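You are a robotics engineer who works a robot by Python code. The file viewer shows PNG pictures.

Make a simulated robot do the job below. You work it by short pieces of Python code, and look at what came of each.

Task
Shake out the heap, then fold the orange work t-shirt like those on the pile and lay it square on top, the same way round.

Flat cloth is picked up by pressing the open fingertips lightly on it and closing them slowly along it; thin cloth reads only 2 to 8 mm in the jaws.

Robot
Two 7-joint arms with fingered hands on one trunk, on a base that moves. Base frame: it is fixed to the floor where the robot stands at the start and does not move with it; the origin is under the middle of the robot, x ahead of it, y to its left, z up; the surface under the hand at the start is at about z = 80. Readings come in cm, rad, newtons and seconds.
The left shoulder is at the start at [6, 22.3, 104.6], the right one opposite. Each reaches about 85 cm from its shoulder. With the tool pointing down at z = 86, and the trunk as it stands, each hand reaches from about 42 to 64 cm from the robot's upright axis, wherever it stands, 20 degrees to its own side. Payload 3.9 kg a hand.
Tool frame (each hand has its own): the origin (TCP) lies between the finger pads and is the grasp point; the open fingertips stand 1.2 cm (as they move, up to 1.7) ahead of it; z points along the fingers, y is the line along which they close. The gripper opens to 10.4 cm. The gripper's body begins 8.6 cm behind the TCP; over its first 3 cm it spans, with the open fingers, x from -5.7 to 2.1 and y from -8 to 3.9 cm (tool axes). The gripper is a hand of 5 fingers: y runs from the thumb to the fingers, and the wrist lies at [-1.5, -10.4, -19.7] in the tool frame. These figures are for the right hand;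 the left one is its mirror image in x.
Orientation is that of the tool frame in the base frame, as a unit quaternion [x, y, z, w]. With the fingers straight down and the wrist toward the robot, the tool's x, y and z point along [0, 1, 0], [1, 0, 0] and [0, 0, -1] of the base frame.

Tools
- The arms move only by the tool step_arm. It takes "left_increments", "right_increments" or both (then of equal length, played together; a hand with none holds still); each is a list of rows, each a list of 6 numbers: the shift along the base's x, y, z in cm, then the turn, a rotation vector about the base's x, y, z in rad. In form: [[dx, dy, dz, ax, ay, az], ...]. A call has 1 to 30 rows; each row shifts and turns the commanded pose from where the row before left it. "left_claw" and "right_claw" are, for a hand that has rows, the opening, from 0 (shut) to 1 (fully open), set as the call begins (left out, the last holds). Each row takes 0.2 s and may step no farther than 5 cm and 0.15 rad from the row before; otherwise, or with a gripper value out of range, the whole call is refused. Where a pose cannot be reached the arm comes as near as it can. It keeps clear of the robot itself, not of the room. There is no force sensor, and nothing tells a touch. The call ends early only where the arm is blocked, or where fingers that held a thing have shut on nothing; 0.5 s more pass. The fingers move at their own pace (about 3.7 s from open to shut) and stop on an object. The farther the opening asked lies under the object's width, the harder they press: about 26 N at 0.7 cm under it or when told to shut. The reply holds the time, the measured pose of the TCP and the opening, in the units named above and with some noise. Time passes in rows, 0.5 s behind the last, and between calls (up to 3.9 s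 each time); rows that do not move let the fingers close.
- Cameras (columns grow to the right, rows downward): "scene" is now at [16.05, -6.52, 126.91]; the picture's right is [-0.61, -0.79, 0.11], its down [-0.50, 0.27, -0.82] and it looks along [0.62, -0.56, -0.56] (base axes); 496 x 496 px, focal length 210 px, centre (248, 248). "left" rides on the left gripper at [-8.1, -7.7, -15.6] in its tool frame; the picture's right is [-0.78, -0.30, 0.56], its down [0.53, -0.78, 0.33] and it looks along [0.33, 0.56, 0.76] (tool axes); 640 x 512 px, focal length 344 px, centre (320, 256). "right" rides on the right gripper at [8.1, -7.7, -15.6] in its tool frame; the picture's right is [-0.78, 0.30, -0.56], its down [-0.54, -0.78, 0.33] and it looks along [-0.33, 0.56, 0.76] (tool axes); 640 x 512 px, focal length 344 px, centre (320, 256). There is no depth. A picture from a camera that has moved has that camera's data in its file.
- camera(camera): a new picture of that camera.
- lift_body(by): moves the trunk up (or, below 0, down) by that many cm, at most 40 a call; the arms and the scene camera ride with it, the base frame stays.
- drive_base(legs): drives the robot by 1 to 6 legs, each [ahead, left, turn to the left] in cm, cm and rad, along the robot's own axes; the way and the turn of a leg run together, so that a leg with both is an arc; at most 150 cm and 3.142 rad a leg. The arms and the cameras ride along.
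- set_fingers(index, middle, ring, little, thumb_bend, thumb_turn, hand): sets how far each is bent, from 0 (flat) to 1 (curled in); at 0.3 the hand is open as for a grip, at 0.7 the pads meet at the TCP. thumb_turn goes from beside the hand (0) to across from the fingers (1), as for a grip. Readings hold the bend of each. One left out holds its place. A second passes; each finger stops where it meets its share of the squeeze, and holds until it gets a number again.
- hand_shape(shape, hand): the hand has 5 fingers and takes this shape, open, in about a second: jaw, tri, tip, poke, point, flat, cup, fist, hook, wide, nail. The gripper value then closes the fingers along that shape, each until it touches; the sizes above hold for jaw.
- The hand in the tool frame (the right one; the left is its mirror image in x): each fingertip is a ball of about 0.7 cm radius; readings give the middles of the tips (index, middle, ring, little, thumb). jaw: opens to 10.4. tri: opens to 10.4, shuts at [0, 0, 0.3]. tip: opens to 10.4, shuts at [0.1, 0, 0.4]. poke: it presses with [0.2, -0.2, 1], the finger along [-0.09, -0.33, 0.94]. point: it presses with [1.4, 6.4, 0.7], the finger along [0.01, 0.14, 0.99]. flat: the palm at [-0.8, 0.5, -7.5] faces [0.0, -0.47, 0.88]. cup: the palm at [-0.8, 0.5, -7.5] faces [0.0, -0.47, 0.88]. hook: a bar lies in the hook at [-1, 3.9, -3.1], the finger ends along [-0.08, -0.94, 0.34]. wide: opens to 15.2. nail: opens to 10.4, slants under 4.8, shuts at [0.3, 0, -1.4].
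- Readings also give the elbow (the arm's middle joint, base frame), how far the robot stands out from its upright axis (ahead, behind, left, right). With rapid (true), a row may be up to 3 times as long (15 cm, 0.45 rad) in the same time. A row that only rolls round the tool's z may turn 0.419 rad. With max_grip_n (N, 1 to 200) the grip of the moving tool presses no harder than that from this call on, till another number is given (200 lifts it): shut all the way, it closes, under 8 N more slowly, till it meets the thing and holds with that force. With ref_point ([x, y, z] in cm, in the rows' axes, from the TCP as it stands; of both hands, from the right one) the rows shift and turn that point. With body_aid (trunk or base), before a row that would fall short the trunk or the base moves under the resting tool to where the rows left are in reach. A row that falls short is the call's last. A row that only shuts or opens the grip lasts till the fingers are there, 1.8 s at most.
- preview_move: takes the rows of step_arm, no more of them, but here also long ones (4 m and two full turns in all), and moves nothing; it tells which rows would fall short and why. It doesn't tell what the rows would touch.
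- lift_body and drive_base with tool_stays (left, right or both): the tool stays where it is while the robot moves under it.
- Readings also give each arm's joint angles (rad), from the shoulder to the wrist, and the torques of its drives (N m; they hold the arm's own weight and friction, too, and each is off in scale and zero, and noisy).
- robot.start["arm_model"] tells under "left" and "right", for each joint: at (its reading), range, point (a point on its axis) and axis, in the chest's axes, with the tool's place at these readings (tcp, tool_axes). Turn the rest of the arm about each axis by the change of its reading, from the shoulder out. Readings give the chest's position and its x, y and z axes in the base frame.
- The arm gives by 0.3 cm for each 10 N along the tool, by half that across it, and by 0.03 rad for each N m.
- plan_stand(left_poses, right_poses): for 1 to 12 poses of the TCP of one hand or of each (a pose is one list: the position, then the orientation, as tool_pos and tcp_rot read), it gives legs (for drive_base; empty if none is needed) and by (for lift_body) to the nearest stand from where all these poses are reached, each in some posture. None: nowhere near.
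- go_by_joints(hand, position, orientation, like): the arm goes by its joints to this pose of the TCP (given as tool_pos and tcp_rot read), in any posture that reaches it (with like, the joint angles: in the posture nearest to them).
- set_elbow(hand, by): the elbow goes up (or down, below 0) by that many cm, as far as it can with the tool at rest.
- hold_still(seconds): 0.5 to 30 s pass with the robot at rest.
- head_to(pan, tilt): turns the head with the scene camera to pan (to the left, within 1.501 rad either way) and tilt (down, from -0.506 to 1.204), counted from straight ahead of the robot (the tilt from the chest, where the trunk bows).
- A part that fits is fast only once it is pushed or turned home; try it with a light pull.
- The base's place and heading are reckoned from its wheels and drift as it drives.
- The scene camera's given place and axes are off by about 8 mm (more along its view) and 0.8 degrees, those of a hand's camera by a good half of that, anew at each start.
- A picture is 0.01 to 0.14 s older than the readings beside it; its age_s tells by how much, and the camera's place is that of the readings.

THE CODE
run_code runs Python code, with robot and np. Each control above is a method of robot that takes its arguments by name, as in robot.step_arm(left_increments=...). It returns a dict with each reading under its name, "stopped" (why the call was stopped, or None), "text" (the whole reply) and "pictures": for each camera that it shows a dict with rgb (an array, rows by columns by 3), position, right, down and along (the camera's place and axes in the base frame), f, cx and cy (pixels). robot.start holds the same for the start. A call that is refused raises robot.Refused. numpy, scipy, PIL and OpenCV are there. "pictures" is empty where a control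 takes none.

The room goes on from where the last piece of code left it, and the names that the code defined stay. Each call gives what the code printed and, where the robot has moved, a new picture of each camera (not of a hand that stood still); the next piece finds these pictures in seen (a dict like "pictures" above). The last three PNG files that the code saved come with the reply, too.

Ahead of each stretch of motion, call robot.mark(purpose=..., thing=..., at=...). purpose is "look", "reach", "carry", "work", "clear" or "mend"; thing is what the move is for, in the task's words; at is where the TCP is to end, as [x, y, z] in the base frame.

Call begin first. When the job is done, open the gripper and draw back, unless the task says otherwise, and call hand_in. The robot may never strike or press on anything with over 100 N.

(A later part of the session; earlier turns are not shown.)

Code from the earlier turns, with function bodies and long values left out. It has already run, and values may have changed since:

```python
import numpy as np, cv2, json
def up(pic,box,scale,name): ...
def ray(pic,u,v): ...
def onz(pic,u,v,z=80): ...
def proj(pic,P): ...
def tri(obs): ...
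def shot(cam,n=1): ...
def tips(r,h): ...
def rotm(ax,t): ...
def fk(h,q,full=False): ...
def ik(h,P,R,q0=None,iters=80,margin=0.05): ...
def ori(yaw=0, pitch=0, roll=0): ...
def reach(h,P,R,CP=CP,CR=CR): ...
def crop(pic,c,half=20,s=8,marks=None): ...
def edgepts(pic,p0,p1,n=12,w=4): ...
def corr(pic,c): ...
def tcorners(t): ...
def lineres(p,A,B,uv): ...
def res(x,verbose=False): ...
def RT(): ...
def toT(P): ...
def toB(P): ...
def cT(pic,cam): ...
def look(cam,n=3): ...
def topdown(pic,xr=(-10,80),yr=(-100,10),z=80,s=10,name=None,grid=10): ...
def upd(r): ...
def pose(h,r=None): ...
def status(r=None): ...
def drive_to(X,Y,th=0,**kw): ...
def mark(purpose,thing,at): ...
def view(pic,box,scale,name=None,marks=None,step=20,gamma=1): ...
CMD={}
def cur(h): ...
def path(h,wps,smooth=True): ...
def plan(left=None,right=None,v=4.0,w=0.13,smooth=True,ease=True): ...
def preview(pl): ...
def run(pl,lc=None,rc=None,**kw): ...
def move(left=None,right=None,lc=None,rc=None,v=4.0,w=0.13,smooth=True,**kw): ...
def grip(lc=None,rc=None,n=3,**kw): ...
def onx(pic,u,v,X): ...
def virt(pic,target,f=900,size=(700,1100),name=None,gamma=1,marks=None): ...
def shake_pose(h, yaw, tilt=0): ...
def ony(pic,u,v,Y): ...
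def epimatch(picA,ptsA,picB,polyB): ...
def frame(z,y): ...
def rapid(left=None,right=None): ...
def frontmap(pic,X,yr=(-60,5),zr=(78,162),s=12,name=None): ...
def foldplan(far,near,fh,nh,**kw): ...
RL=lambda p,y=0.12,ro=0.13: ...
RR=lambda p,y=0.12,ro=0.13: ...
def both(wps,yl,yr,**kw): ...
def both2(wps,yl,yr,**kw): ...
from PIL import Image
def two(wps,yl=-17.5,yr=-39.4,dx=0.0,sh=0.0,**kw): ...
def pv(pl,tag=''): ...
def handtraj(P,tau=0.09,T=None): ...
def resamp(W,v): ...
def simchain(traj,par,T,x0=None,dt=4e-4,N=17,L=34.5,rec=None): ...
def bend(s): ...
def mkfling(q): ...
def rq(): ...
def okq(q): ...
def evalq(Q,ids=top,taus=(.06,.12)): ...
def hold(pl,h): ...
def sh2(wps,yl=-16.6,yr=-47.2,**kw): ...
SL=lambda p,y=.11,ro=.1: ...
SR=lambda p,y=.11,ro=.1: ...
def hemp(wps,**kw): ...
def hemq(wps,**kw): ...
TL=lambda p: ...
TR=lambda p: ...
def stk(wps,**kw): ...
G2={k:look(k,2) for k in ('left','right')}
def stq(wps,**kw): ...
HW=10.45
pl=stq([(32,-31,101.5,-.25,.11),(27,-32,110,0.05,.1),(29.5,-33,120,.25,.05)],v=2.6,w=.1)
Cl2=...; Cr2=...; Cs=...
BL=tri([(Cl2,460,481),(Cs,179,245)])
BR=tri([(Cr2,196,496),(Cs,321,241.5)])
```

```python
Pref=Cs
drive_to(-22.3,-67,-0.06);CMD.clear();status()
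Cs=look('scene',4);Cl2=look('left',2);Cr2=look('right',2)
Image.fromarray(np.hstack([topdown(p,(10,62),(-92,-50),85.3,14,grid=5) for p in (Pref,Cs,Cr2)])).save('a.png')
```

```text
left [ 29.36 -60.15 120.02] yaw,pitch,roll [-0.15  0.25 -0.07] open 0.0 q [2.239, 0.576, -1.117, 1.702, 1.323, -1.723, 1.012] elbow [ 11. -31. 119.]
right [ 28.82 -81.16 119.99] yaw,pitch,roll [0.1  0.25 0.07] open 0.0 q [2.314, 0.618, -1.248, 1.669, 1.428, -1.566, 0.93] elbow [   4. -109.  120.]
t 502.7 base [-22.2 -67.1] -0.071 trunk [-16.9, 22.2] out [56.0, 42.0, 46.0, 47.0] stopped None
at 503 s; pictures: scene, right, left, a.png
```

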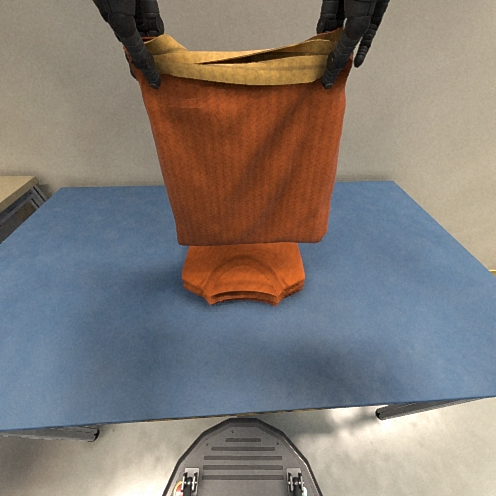

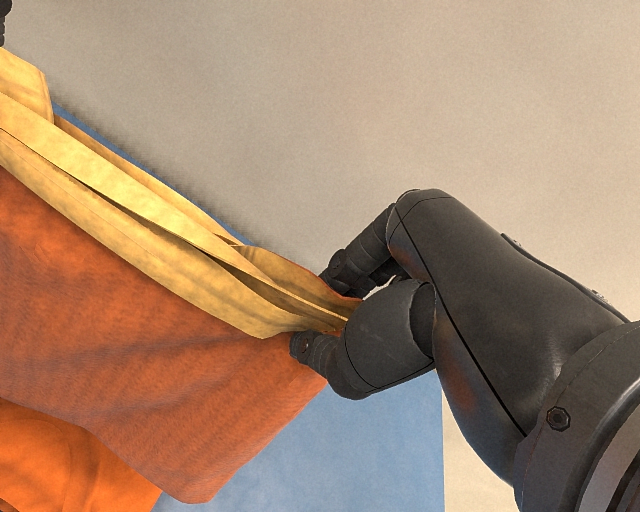

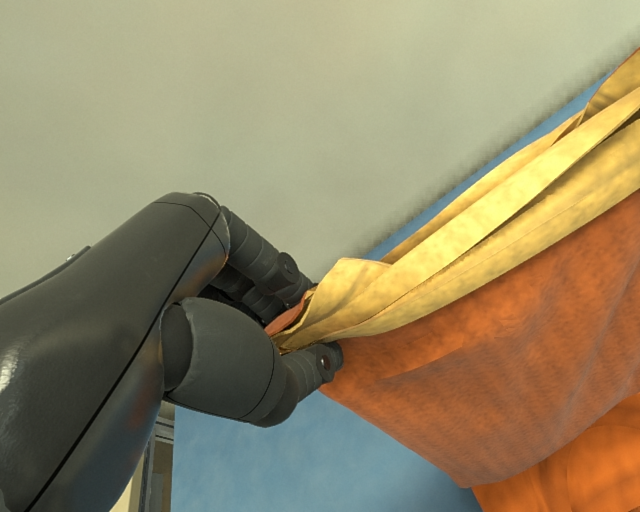

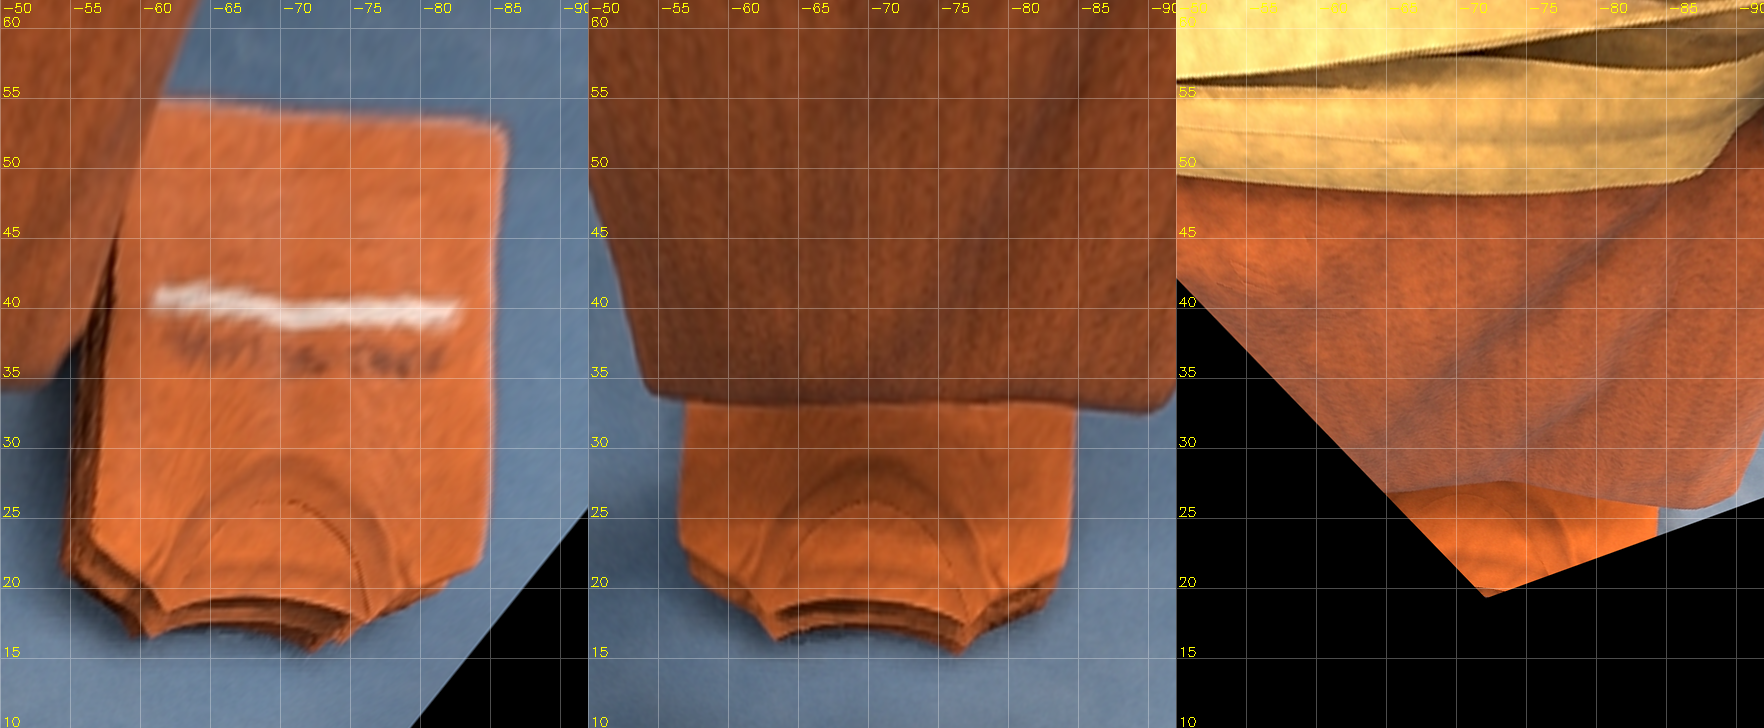

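```python
H0=-0.005
p1=stq([(45,-70.7,119.5,.45,-.015),(58,-70.8,115.2,.62,H0)],v=2.4,w=.1)
p2w=[(56.8,-70.7,113.2,.62,H0),(50,-70.6,111.8,.65,H0),(43.5,-70.5,109,.68,H0),(36.5,-70.4,103,.72,H0),(31.5,-70.3,96,.78,H0)]
if pv(p1,'out') and pv(stq([(45,-70.7,119.5,.45,-.015),(58,-70.8,115.2,.62,H0)]+p2w+[(27,-70.2,87.6,.85,H0)],v=4.8,w=.14),'all'):
    run(p1);status()
    Cs=look('scene',4);Cl2=look('left',2);Cr2=look('right',2)
    view(Cs,(170,70,330,320),4.5,'s.png',gamma=.85)
```

```text
out OK
all OK
left [ 58.   -60.19 115.21] yaw,pitch,roll [-0.14  0.62 -0.08] open 0.0 q [1.977, 0.346, -1.262, 0.967, 0.885, -0.897, 0.672] elbow [ 16. -38. 112.]
right [ 57.96 -81.06 115.27] yaw,pitch,roll [0.12 0.62 0.07] open 0.0 q [2.016, 0.237, -1.328, 0.775, 1.101, -0.77, 0.478] elbow [ 13. -98. 114.]
t 506.9 base [-22.2 -67.1] -0.071 trunk [-16.9, 22.2] out [84.0, 42.0, 39.0, 35.0] stopped None
at 508 s; pictures: scene, right, left, s.png
```

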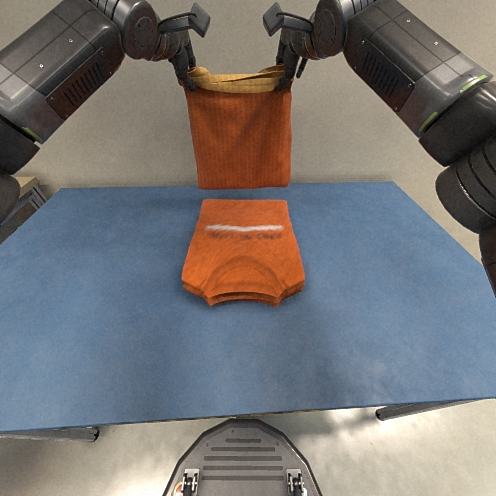

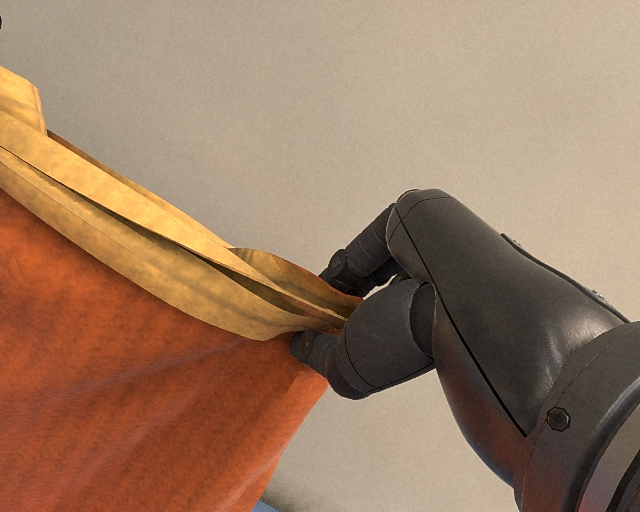

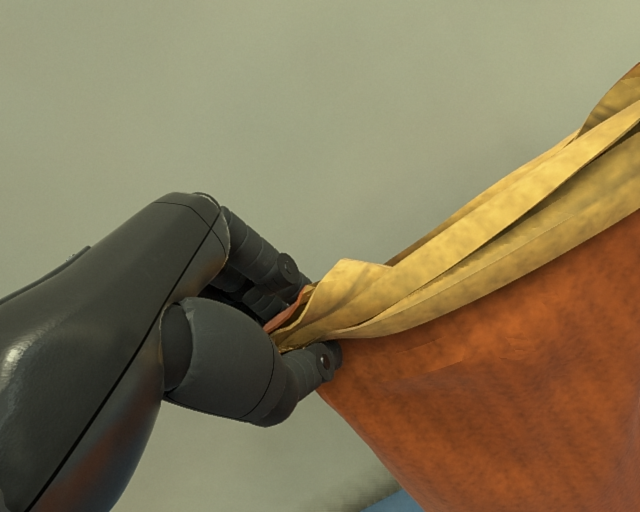

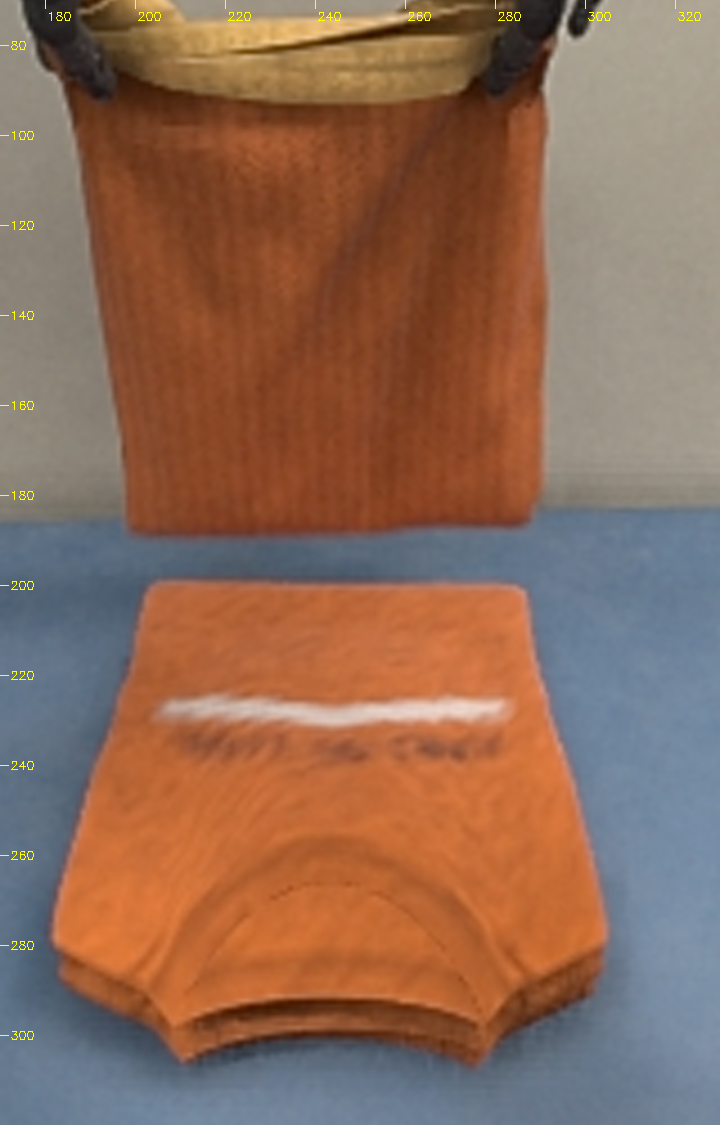

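```python
Ppile=Cs
for z in (87,87.7,88.4): print(z,onz(Cs,199,188,z).round(1),onz(Cs,288,186,z).round(1))
print('pile',onz(Cs,202,199.3,85.3).round(1),onz(Cs,287,200.5,85.3).round(1))
xb=(onz(Cs,199,188,87.7)[0]+onz(Cs,288,186,87.7)[0])/2
if 53.5<xb<59:
    pl=stq([(57.2,-70.9,113.0,.62,H0),(51,-70.8,111.6,.65,H0),(44,-70.7,109,.68,H0),(37,-70.5,103,.72,H0),(32,-70.4,96,.78,H0)],v=[1.5,2,2.2,2.2,2.2],w=.1)
    if pv(pl):
        run(pl);status()
        Cs=look('scene',4);Cl2=look('left',2);Cr2=look('right',2)
        view(Cs,(150,130,340,320),5.5,'s.png',gamma=.85,marks=[onz(Ppile,202,199.3,85.3),onz(Ppile,287,200.5,85.3)])
```

```text
87 [ 58.9 -57.3  87. ] [ 58.7 -87.4  87. ]
87.7 [ 57.7 -57.6  87.7] [ 57.5 -87.   87.7]
88.4 [ 56.5 -57.8  88.4] [ 56.3 -86.7  88.4]
pile [ 54.8 -58.4  85.3] [ 52.6 -86.1  85.3]
 OK
left [ 32.   -59.85  96.1 ] yaw,pitch,roll [-0.14  0.78 -0.07] open 0.0 q [1.536, 0.834, -1.408, 2.375, 0.063, -1.419, 1.491] elbow [ 10. -24. 100.]
right [ 31.98 -80.76  96.06] yaw,pitch,roll [0.12 0.78 0.07] open 0.0 q [1.58, 0.881, -1.445, 2.313, 0.105, -1.187, 1.489] elbow [   3. -115.  101.]
t 512.7 base [-22.2 -67.1] -0.071 trunk [-16.9, 22.2] out [57.0, 43.0, 52.0, 53.0] stopped None
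at 513 s; pictures: scene, right, left, s.png
```

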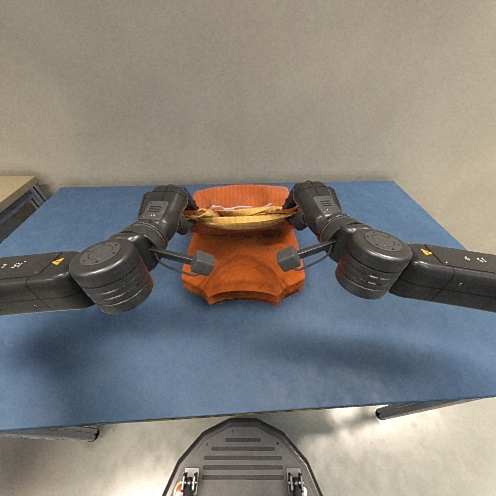

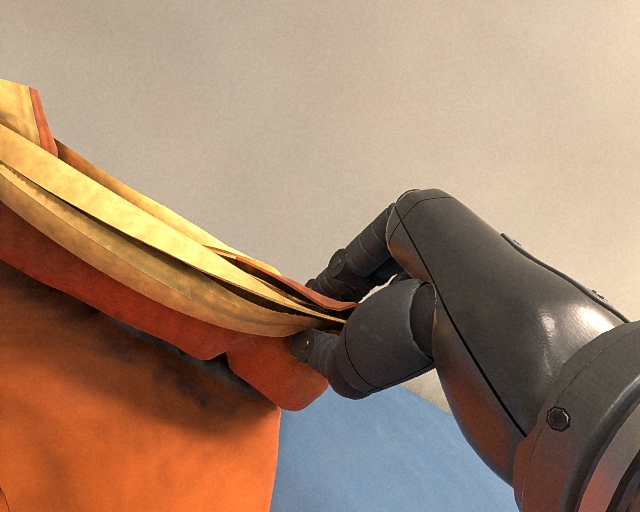

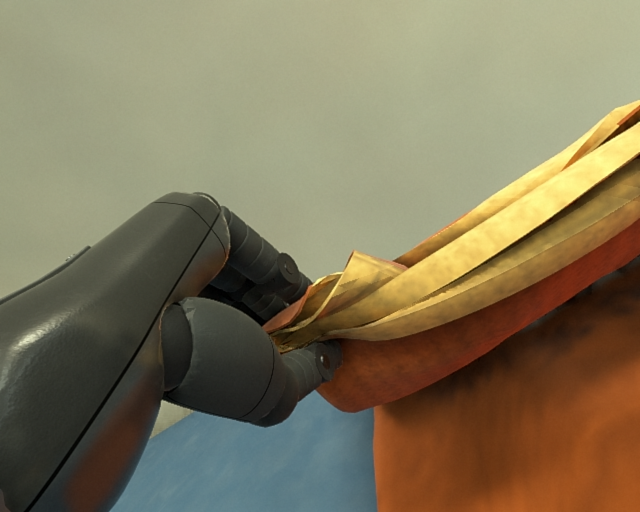

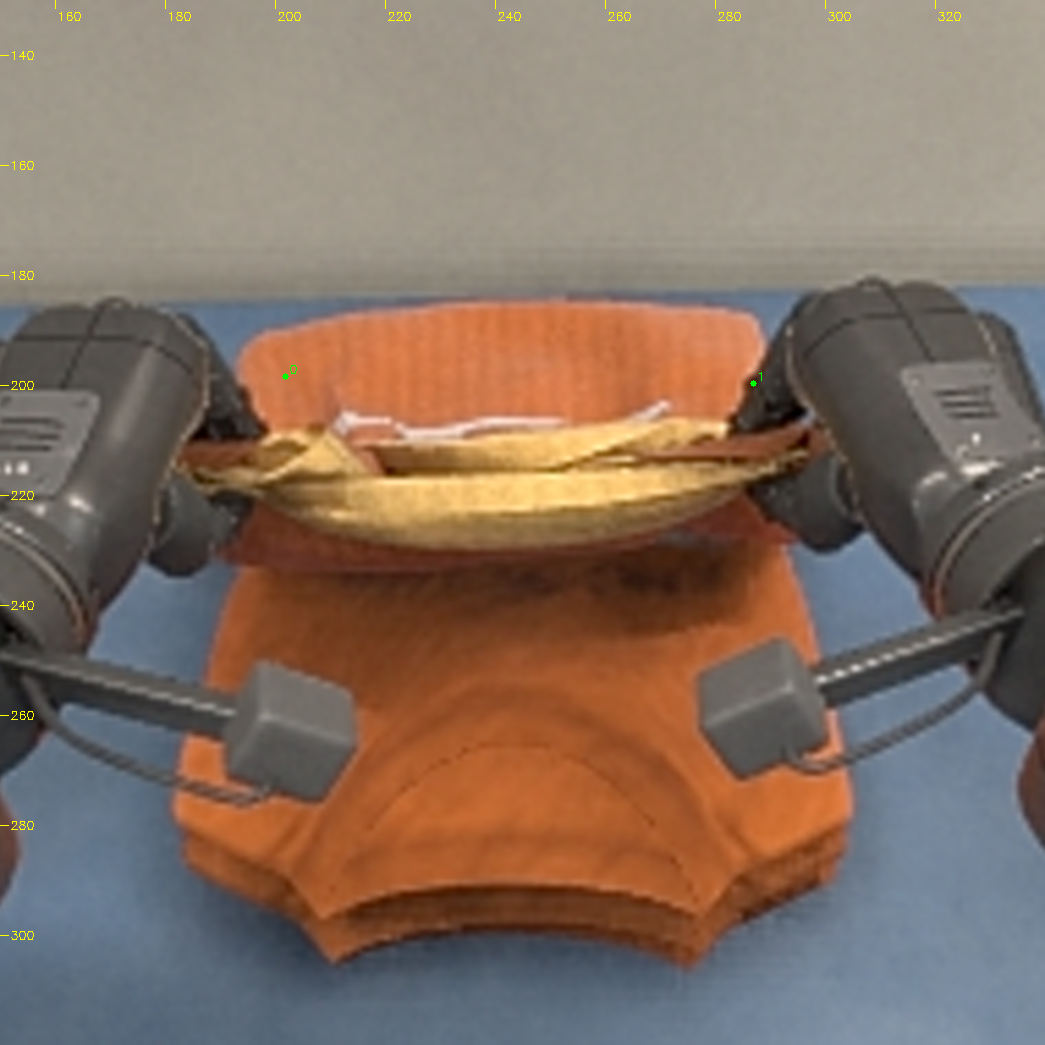

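```python
pl=stq([(29.3,-70.7,91.5,.82,H0),(28.0,-70.8,88.0,.85,H0)],v=1.6,w=.1)
if pv(pl):
    run(pl);status()
    Cs=look('scene',6);Cl2=look('left',2);Cr2=look('right',2)
    view(Cs,(160,160,330,320),6,'s.png',gamma=.85,marks=[onz(Ppile,202,199.3,85.3),onz(Ppile,287,200.5,85.3)])
    Image.fromarray(np.hstack([topdown(Ppile,(10,62),(-92,-50),85.3,16,grid=5),topdown(Cs,(10,62),(-92,-50),88,16,grid=5)])).save('a.png')
```

```text
OK
left [ 27.88 -60.24  88.24] yaw,pitch,roll [-0.14  0.85 -0.07] open 0.0 q [1.299, 0.82, -1.592, 2.428, -0.394, -1.489, 1.606] elbow [  8. -24.  94.]
right [ 27.91 -81.17  88.2 ] yaw,pitch,roll [0.12 0.85 0.07] open 0.0 q [1.312, 0.927, -1.567, 2.384, -0.37, -1.216, 1.637] elbow [  -0. -116.   96.]
t 514.6 base [-22.1 -67.1] -0.071 trunk [-16.9, 22.2] out [53.0, 43.0, 51.0, 54.0] stopped None
at 516 s; pictures: scene, right, left, s.png, a.png
```

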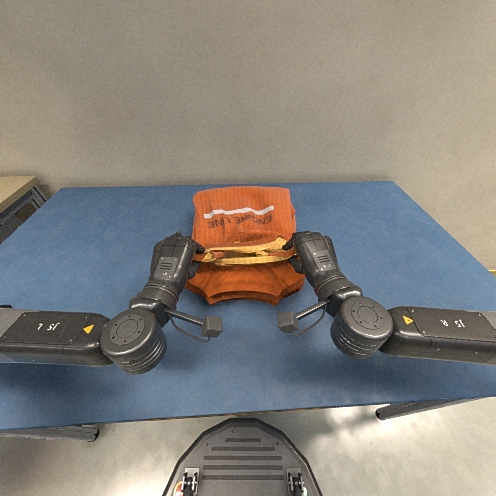

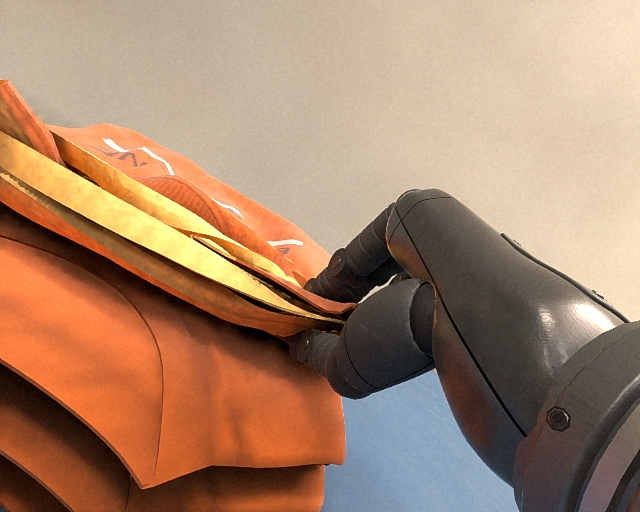

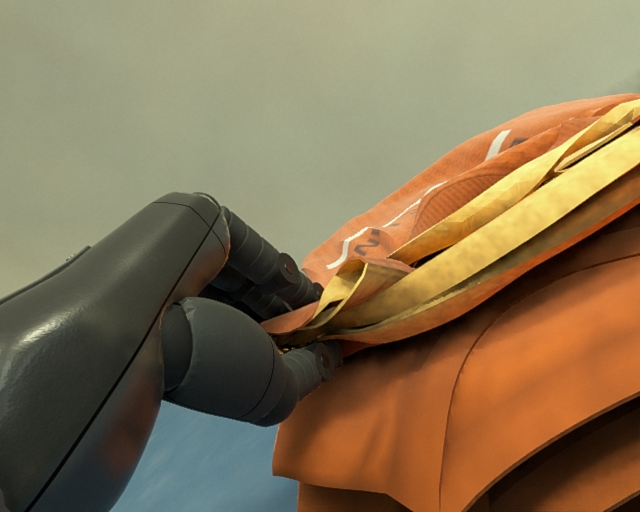

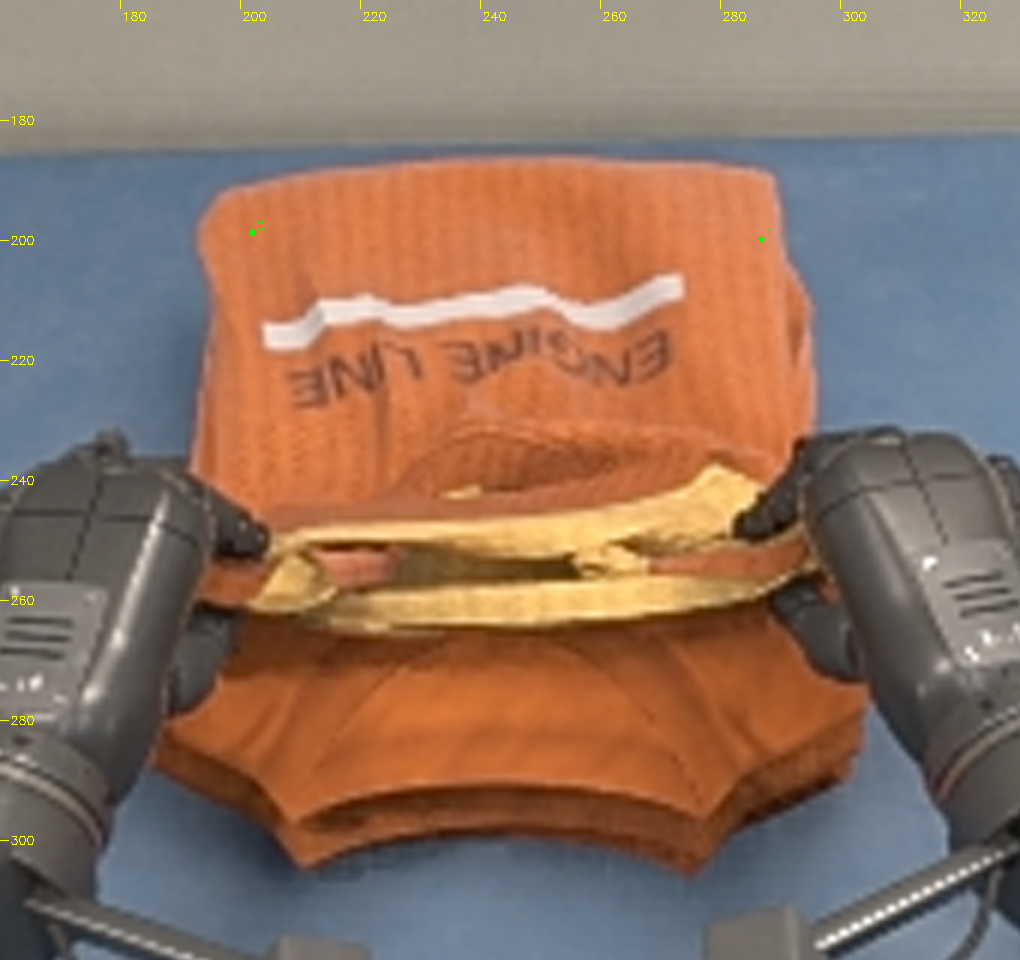

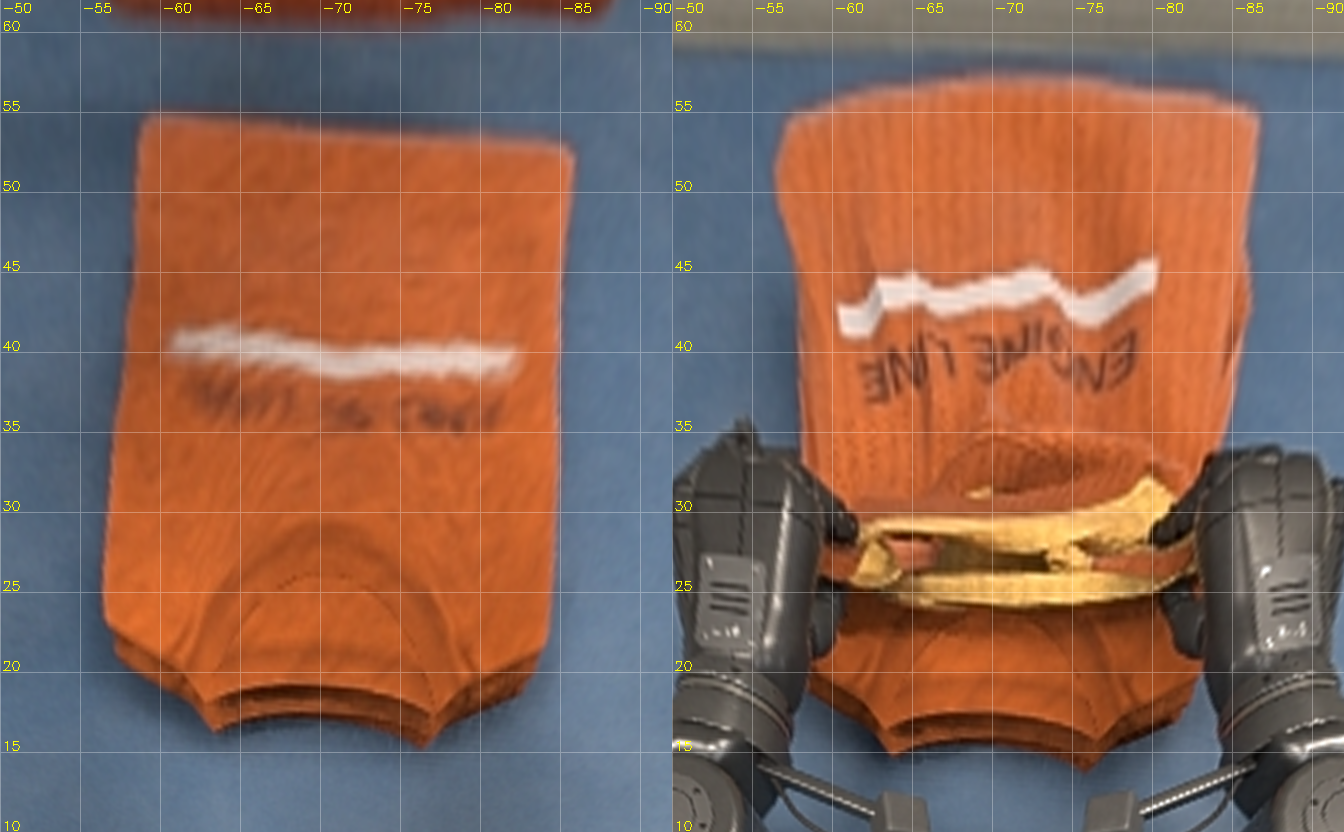

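```python
Rh=rotm([0,0,1],-0.05)
QL=lambda p: Rh@RL(p,.1,.07)
QR=lambda p: Rh@RR(p,.15,.07)
pl=plan(left=[([26.6,-60.2,87.7],QL(.85))],right=[([25.2,-81.2,87.7],QR(.85))],v=0.8)
if pv(pl):
    run(pl)
    Cs=look('scene',4);A0=topdown(Cs,(10,62),(-92,-50),88,14,grid=5)
    mark('clear','folded t-shirt on the pile',[27,-58,98])
    pl=plan(left=[([26.6,-60.2,88.1],QL(.85))],right=[([25.2,-81.2,88.1],QR(.85))],v=0.1)
    run(pl,lc=0.25,rc=0.25)
    pl=plan(left=[([23.5,-57,88.2],QL(.8)),([22.5,-53.5,89.5],QL(.7)),([25,-53,96],QL(.35))],right=[([22.3,-84,88.2],QR(.8)),([21.3,-87.5,89.5],QR(.7)),([23.5,-88,96],QR(.35))],v=[1.5,2,3],w=.12)
    if pv(pl):
        run(pl);status()
    Cs=look('scene',6);Cl2=look('left',2);Cr2=look('right',2)
    Image.fromarray(np.hstack([A0,topdown(Cs,(10,62),(-92,-50),88,14,grid=5)])).save('a.png')
```

```text
OK
 left hand would fall short: row 2, 3, 4, 5, 6, 7, 8 (row 2: joint 4 at its end (1 is at the shoulder); short by 0.7 cm and 0.0 rad; another posture of the arm reaches the last pose; with body_aid the robot looks for a place from which the rows are in reach)
right hand would fall short: row 2, 3, 4, 5, 6, 7 (row 2: joint 4 at its end (1 is at the shoulder); short by 0.4 cm and 0.0 rad; another posture of the arm reaches the last pose; with body_aid the robot looks for a place from which the rows
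at 523 s; pictures: scene, right, left, a.png
```

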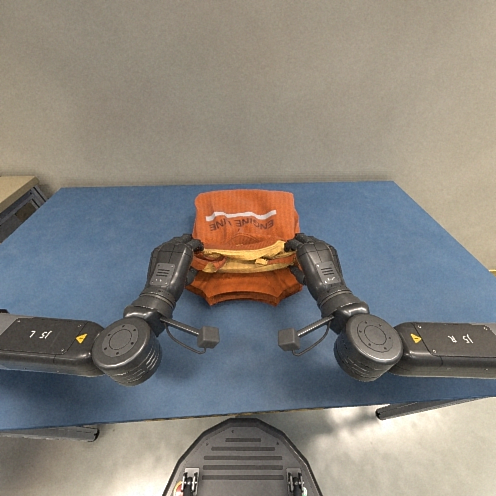

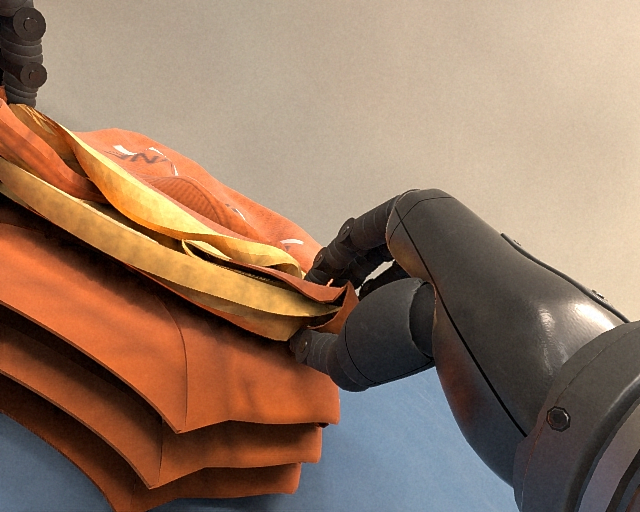

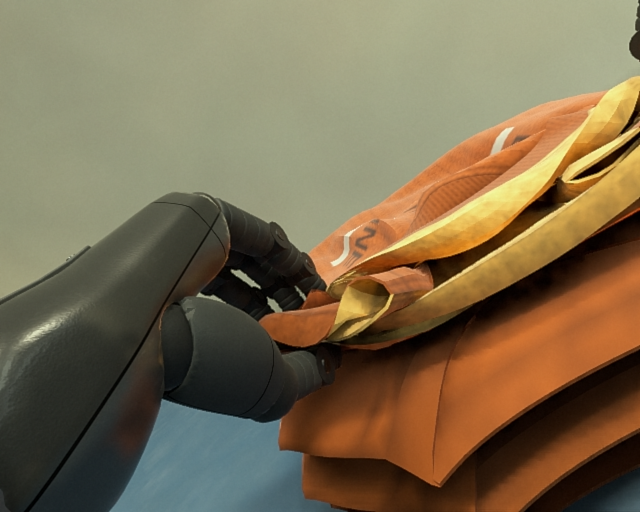

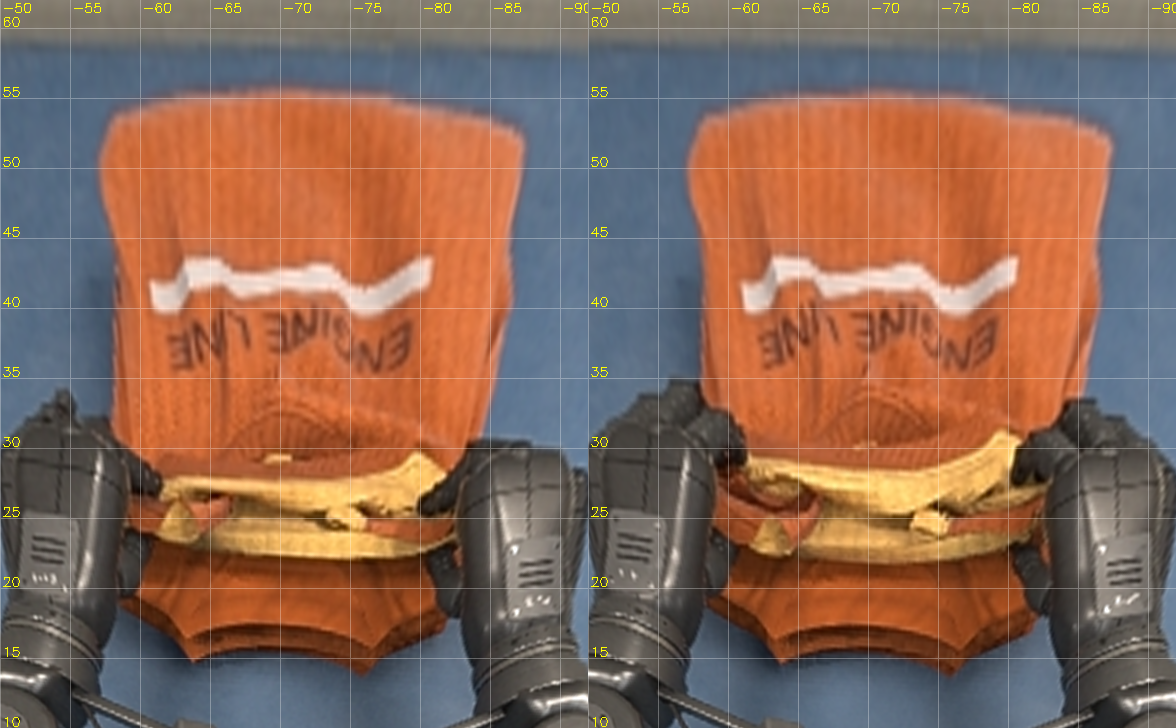

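```python
pl=plan(left=[([26.2,-54.3,88.2],QL(.82)),([27,-52.5,91],QL(.65)),([27,-56,98],QL(.2))],right=[([24.8,-87,88.2],QR(.82)),([25.5,-89,91],QR(.65)),([26,-85,98],QR(.2))],v=[1.6,2.5,3],w=.13)
if pv(pl):
    run(pl);status()
    Cs=look('scene',6);Cl2=look('left',3);Cr2=look('right',3)
    Image.fromarray(np.hstack([topdown(p,(12,60),(-90,-52),87.5,16,grid=5) for p in (Cs,Cl2,Cr2)])).save('a.png')
```

```text
left hand would fall short: row 3, 4, 5, 6, 7, 8 (row 3: joint 4 at its end (1 is at the shoulder); short by 0.6 cm and 0.0 rad; another posture of the arm reaches the last pose; with body_aid the robot looks for a place from which the rows are in reach)
left
at 523 s; pictures: scene
```

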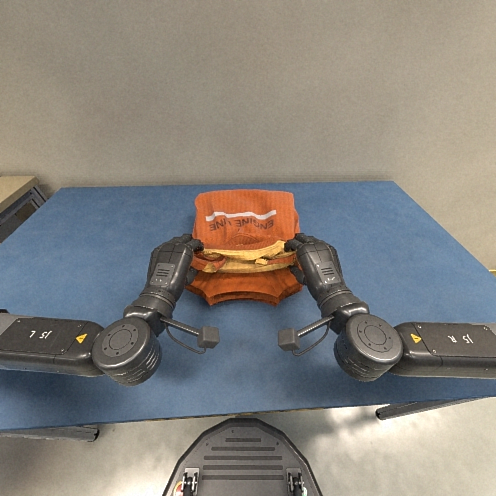

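```python
for xl in (27.2,28,28.8):
    pl=plan(left=[([xl,-54.0,88.2],QL(.78)),([xl+1.5,-52.3,91],QL(.55)),([29.5,-56,98],QL(.1))],right=[([25.2,-87.2,88.2],QR(.78)),([26.5,-89,91],QR(.55)),([28,-85,98],QR(.1))],v=[1.6,2.5,3],w=.13)
    if pv(pl,str(xl)):
        run(pl);status()
        Cs=look('scene',6);Cl2=look('left',3);Cr2=look('right',3)
        Image.fromarray(np.hstack([topdown(p,(12,60),(-90,-52),87.5,16,grid=5) for p in (Cs,Cl2,Cr2)])).save('a.png');break
```

```text
27.2 OK
left [ 29.49 -55.9   97.95] yaw,pitch,roll [-0.15  0.1  -0.07] open 2.38 q [1.915, 0.869, -1.346, 2.101, 1.185, -1.456, 1.171] elbow [  9. -23. 109.]
right [ 28.04 -84.88  98.07] yaw,pitch,roll [0.1  0.1  0.07] open 2.77 q [1.958, 0.876, -1.403, 2.065, 1.236, -1.361, 1.075] elbow [   2. -115.  110.]
t 525.9 base [-22.2 -67.1] -0.071 trunk [-16.9, 22.2] out [57.0, 42.0, 53.0, 53.0] stopped None
at 526 s; pictures: scene, right, left, a.png
```

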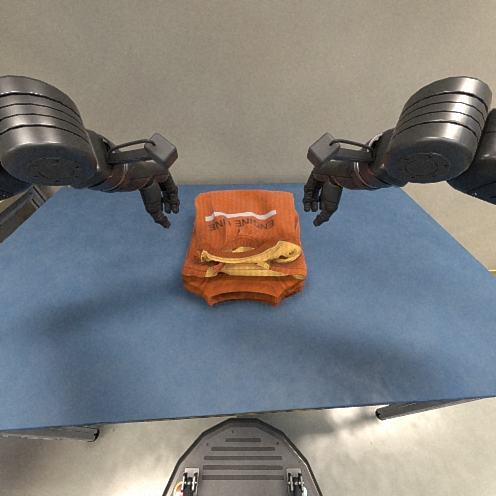

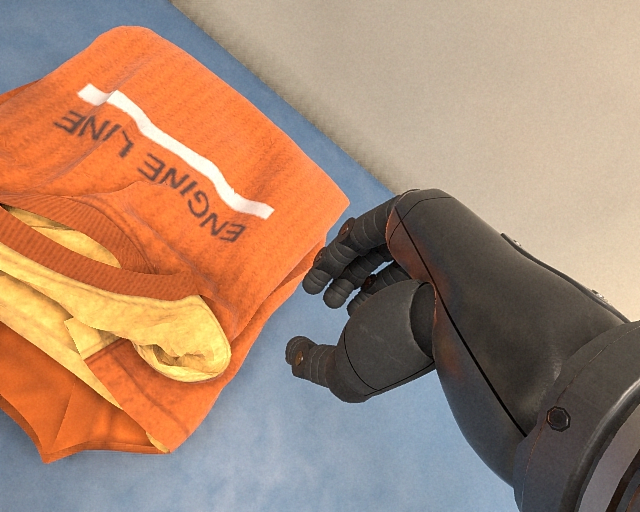

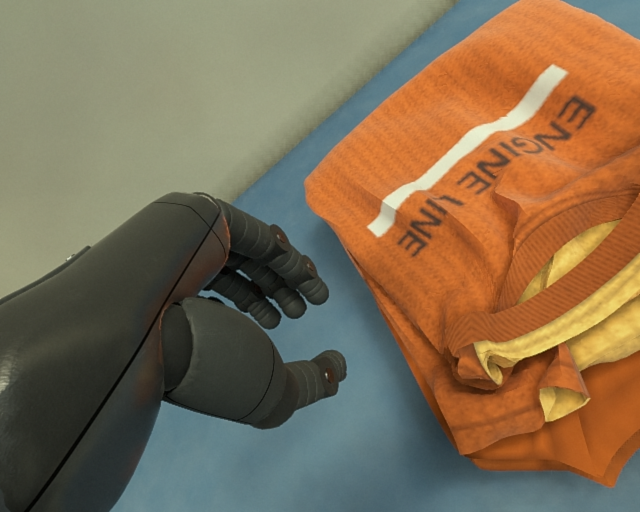

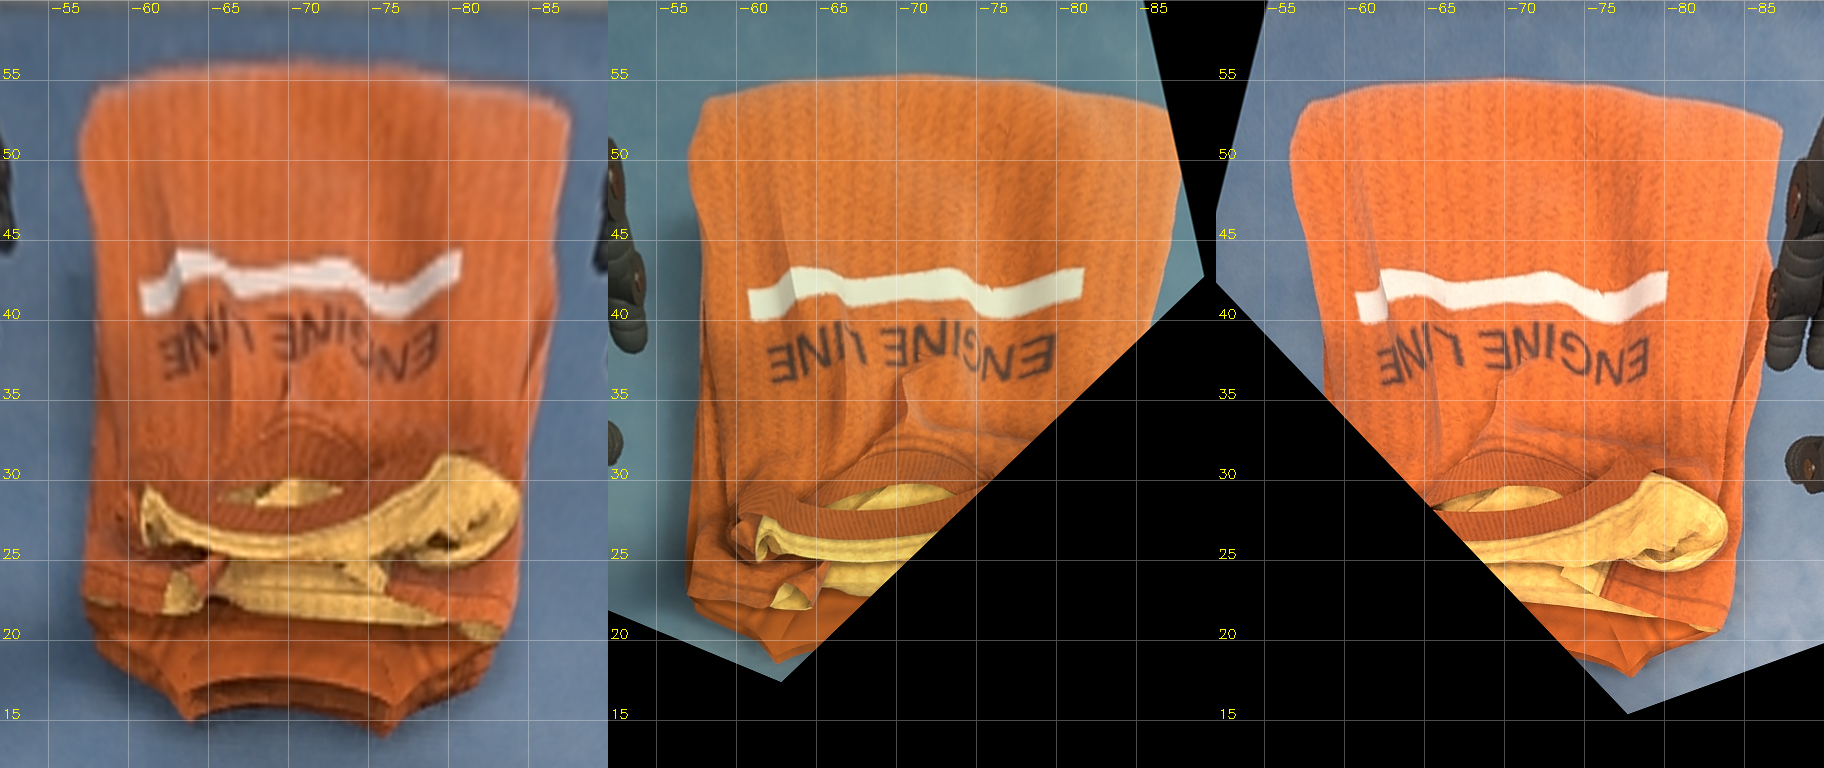

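```python
view(Cs,(175,215,315,310),8,'s.png',gamma=.85,step=10);view(Cl2,(420,190,640,500),3.6,'l.png',gamma=.9);view(Cr2,(0,180,280,470),3.8,'r.png',gamma=1.3)
print('print ends',tri([(Cl2,568,71),(Cr2,274,209)]),tri([(Cl2,367,227),(Cr2,78,94)]))
```

```text
print ends (array([ 40.01, -79.98,  89.98]), array([0.45, 0.45])) (array([ 40.86, -60.77,  87.51]), array([0.74, 0.74]))
at 526 s; pictures: s.png, l.png, r.png
```

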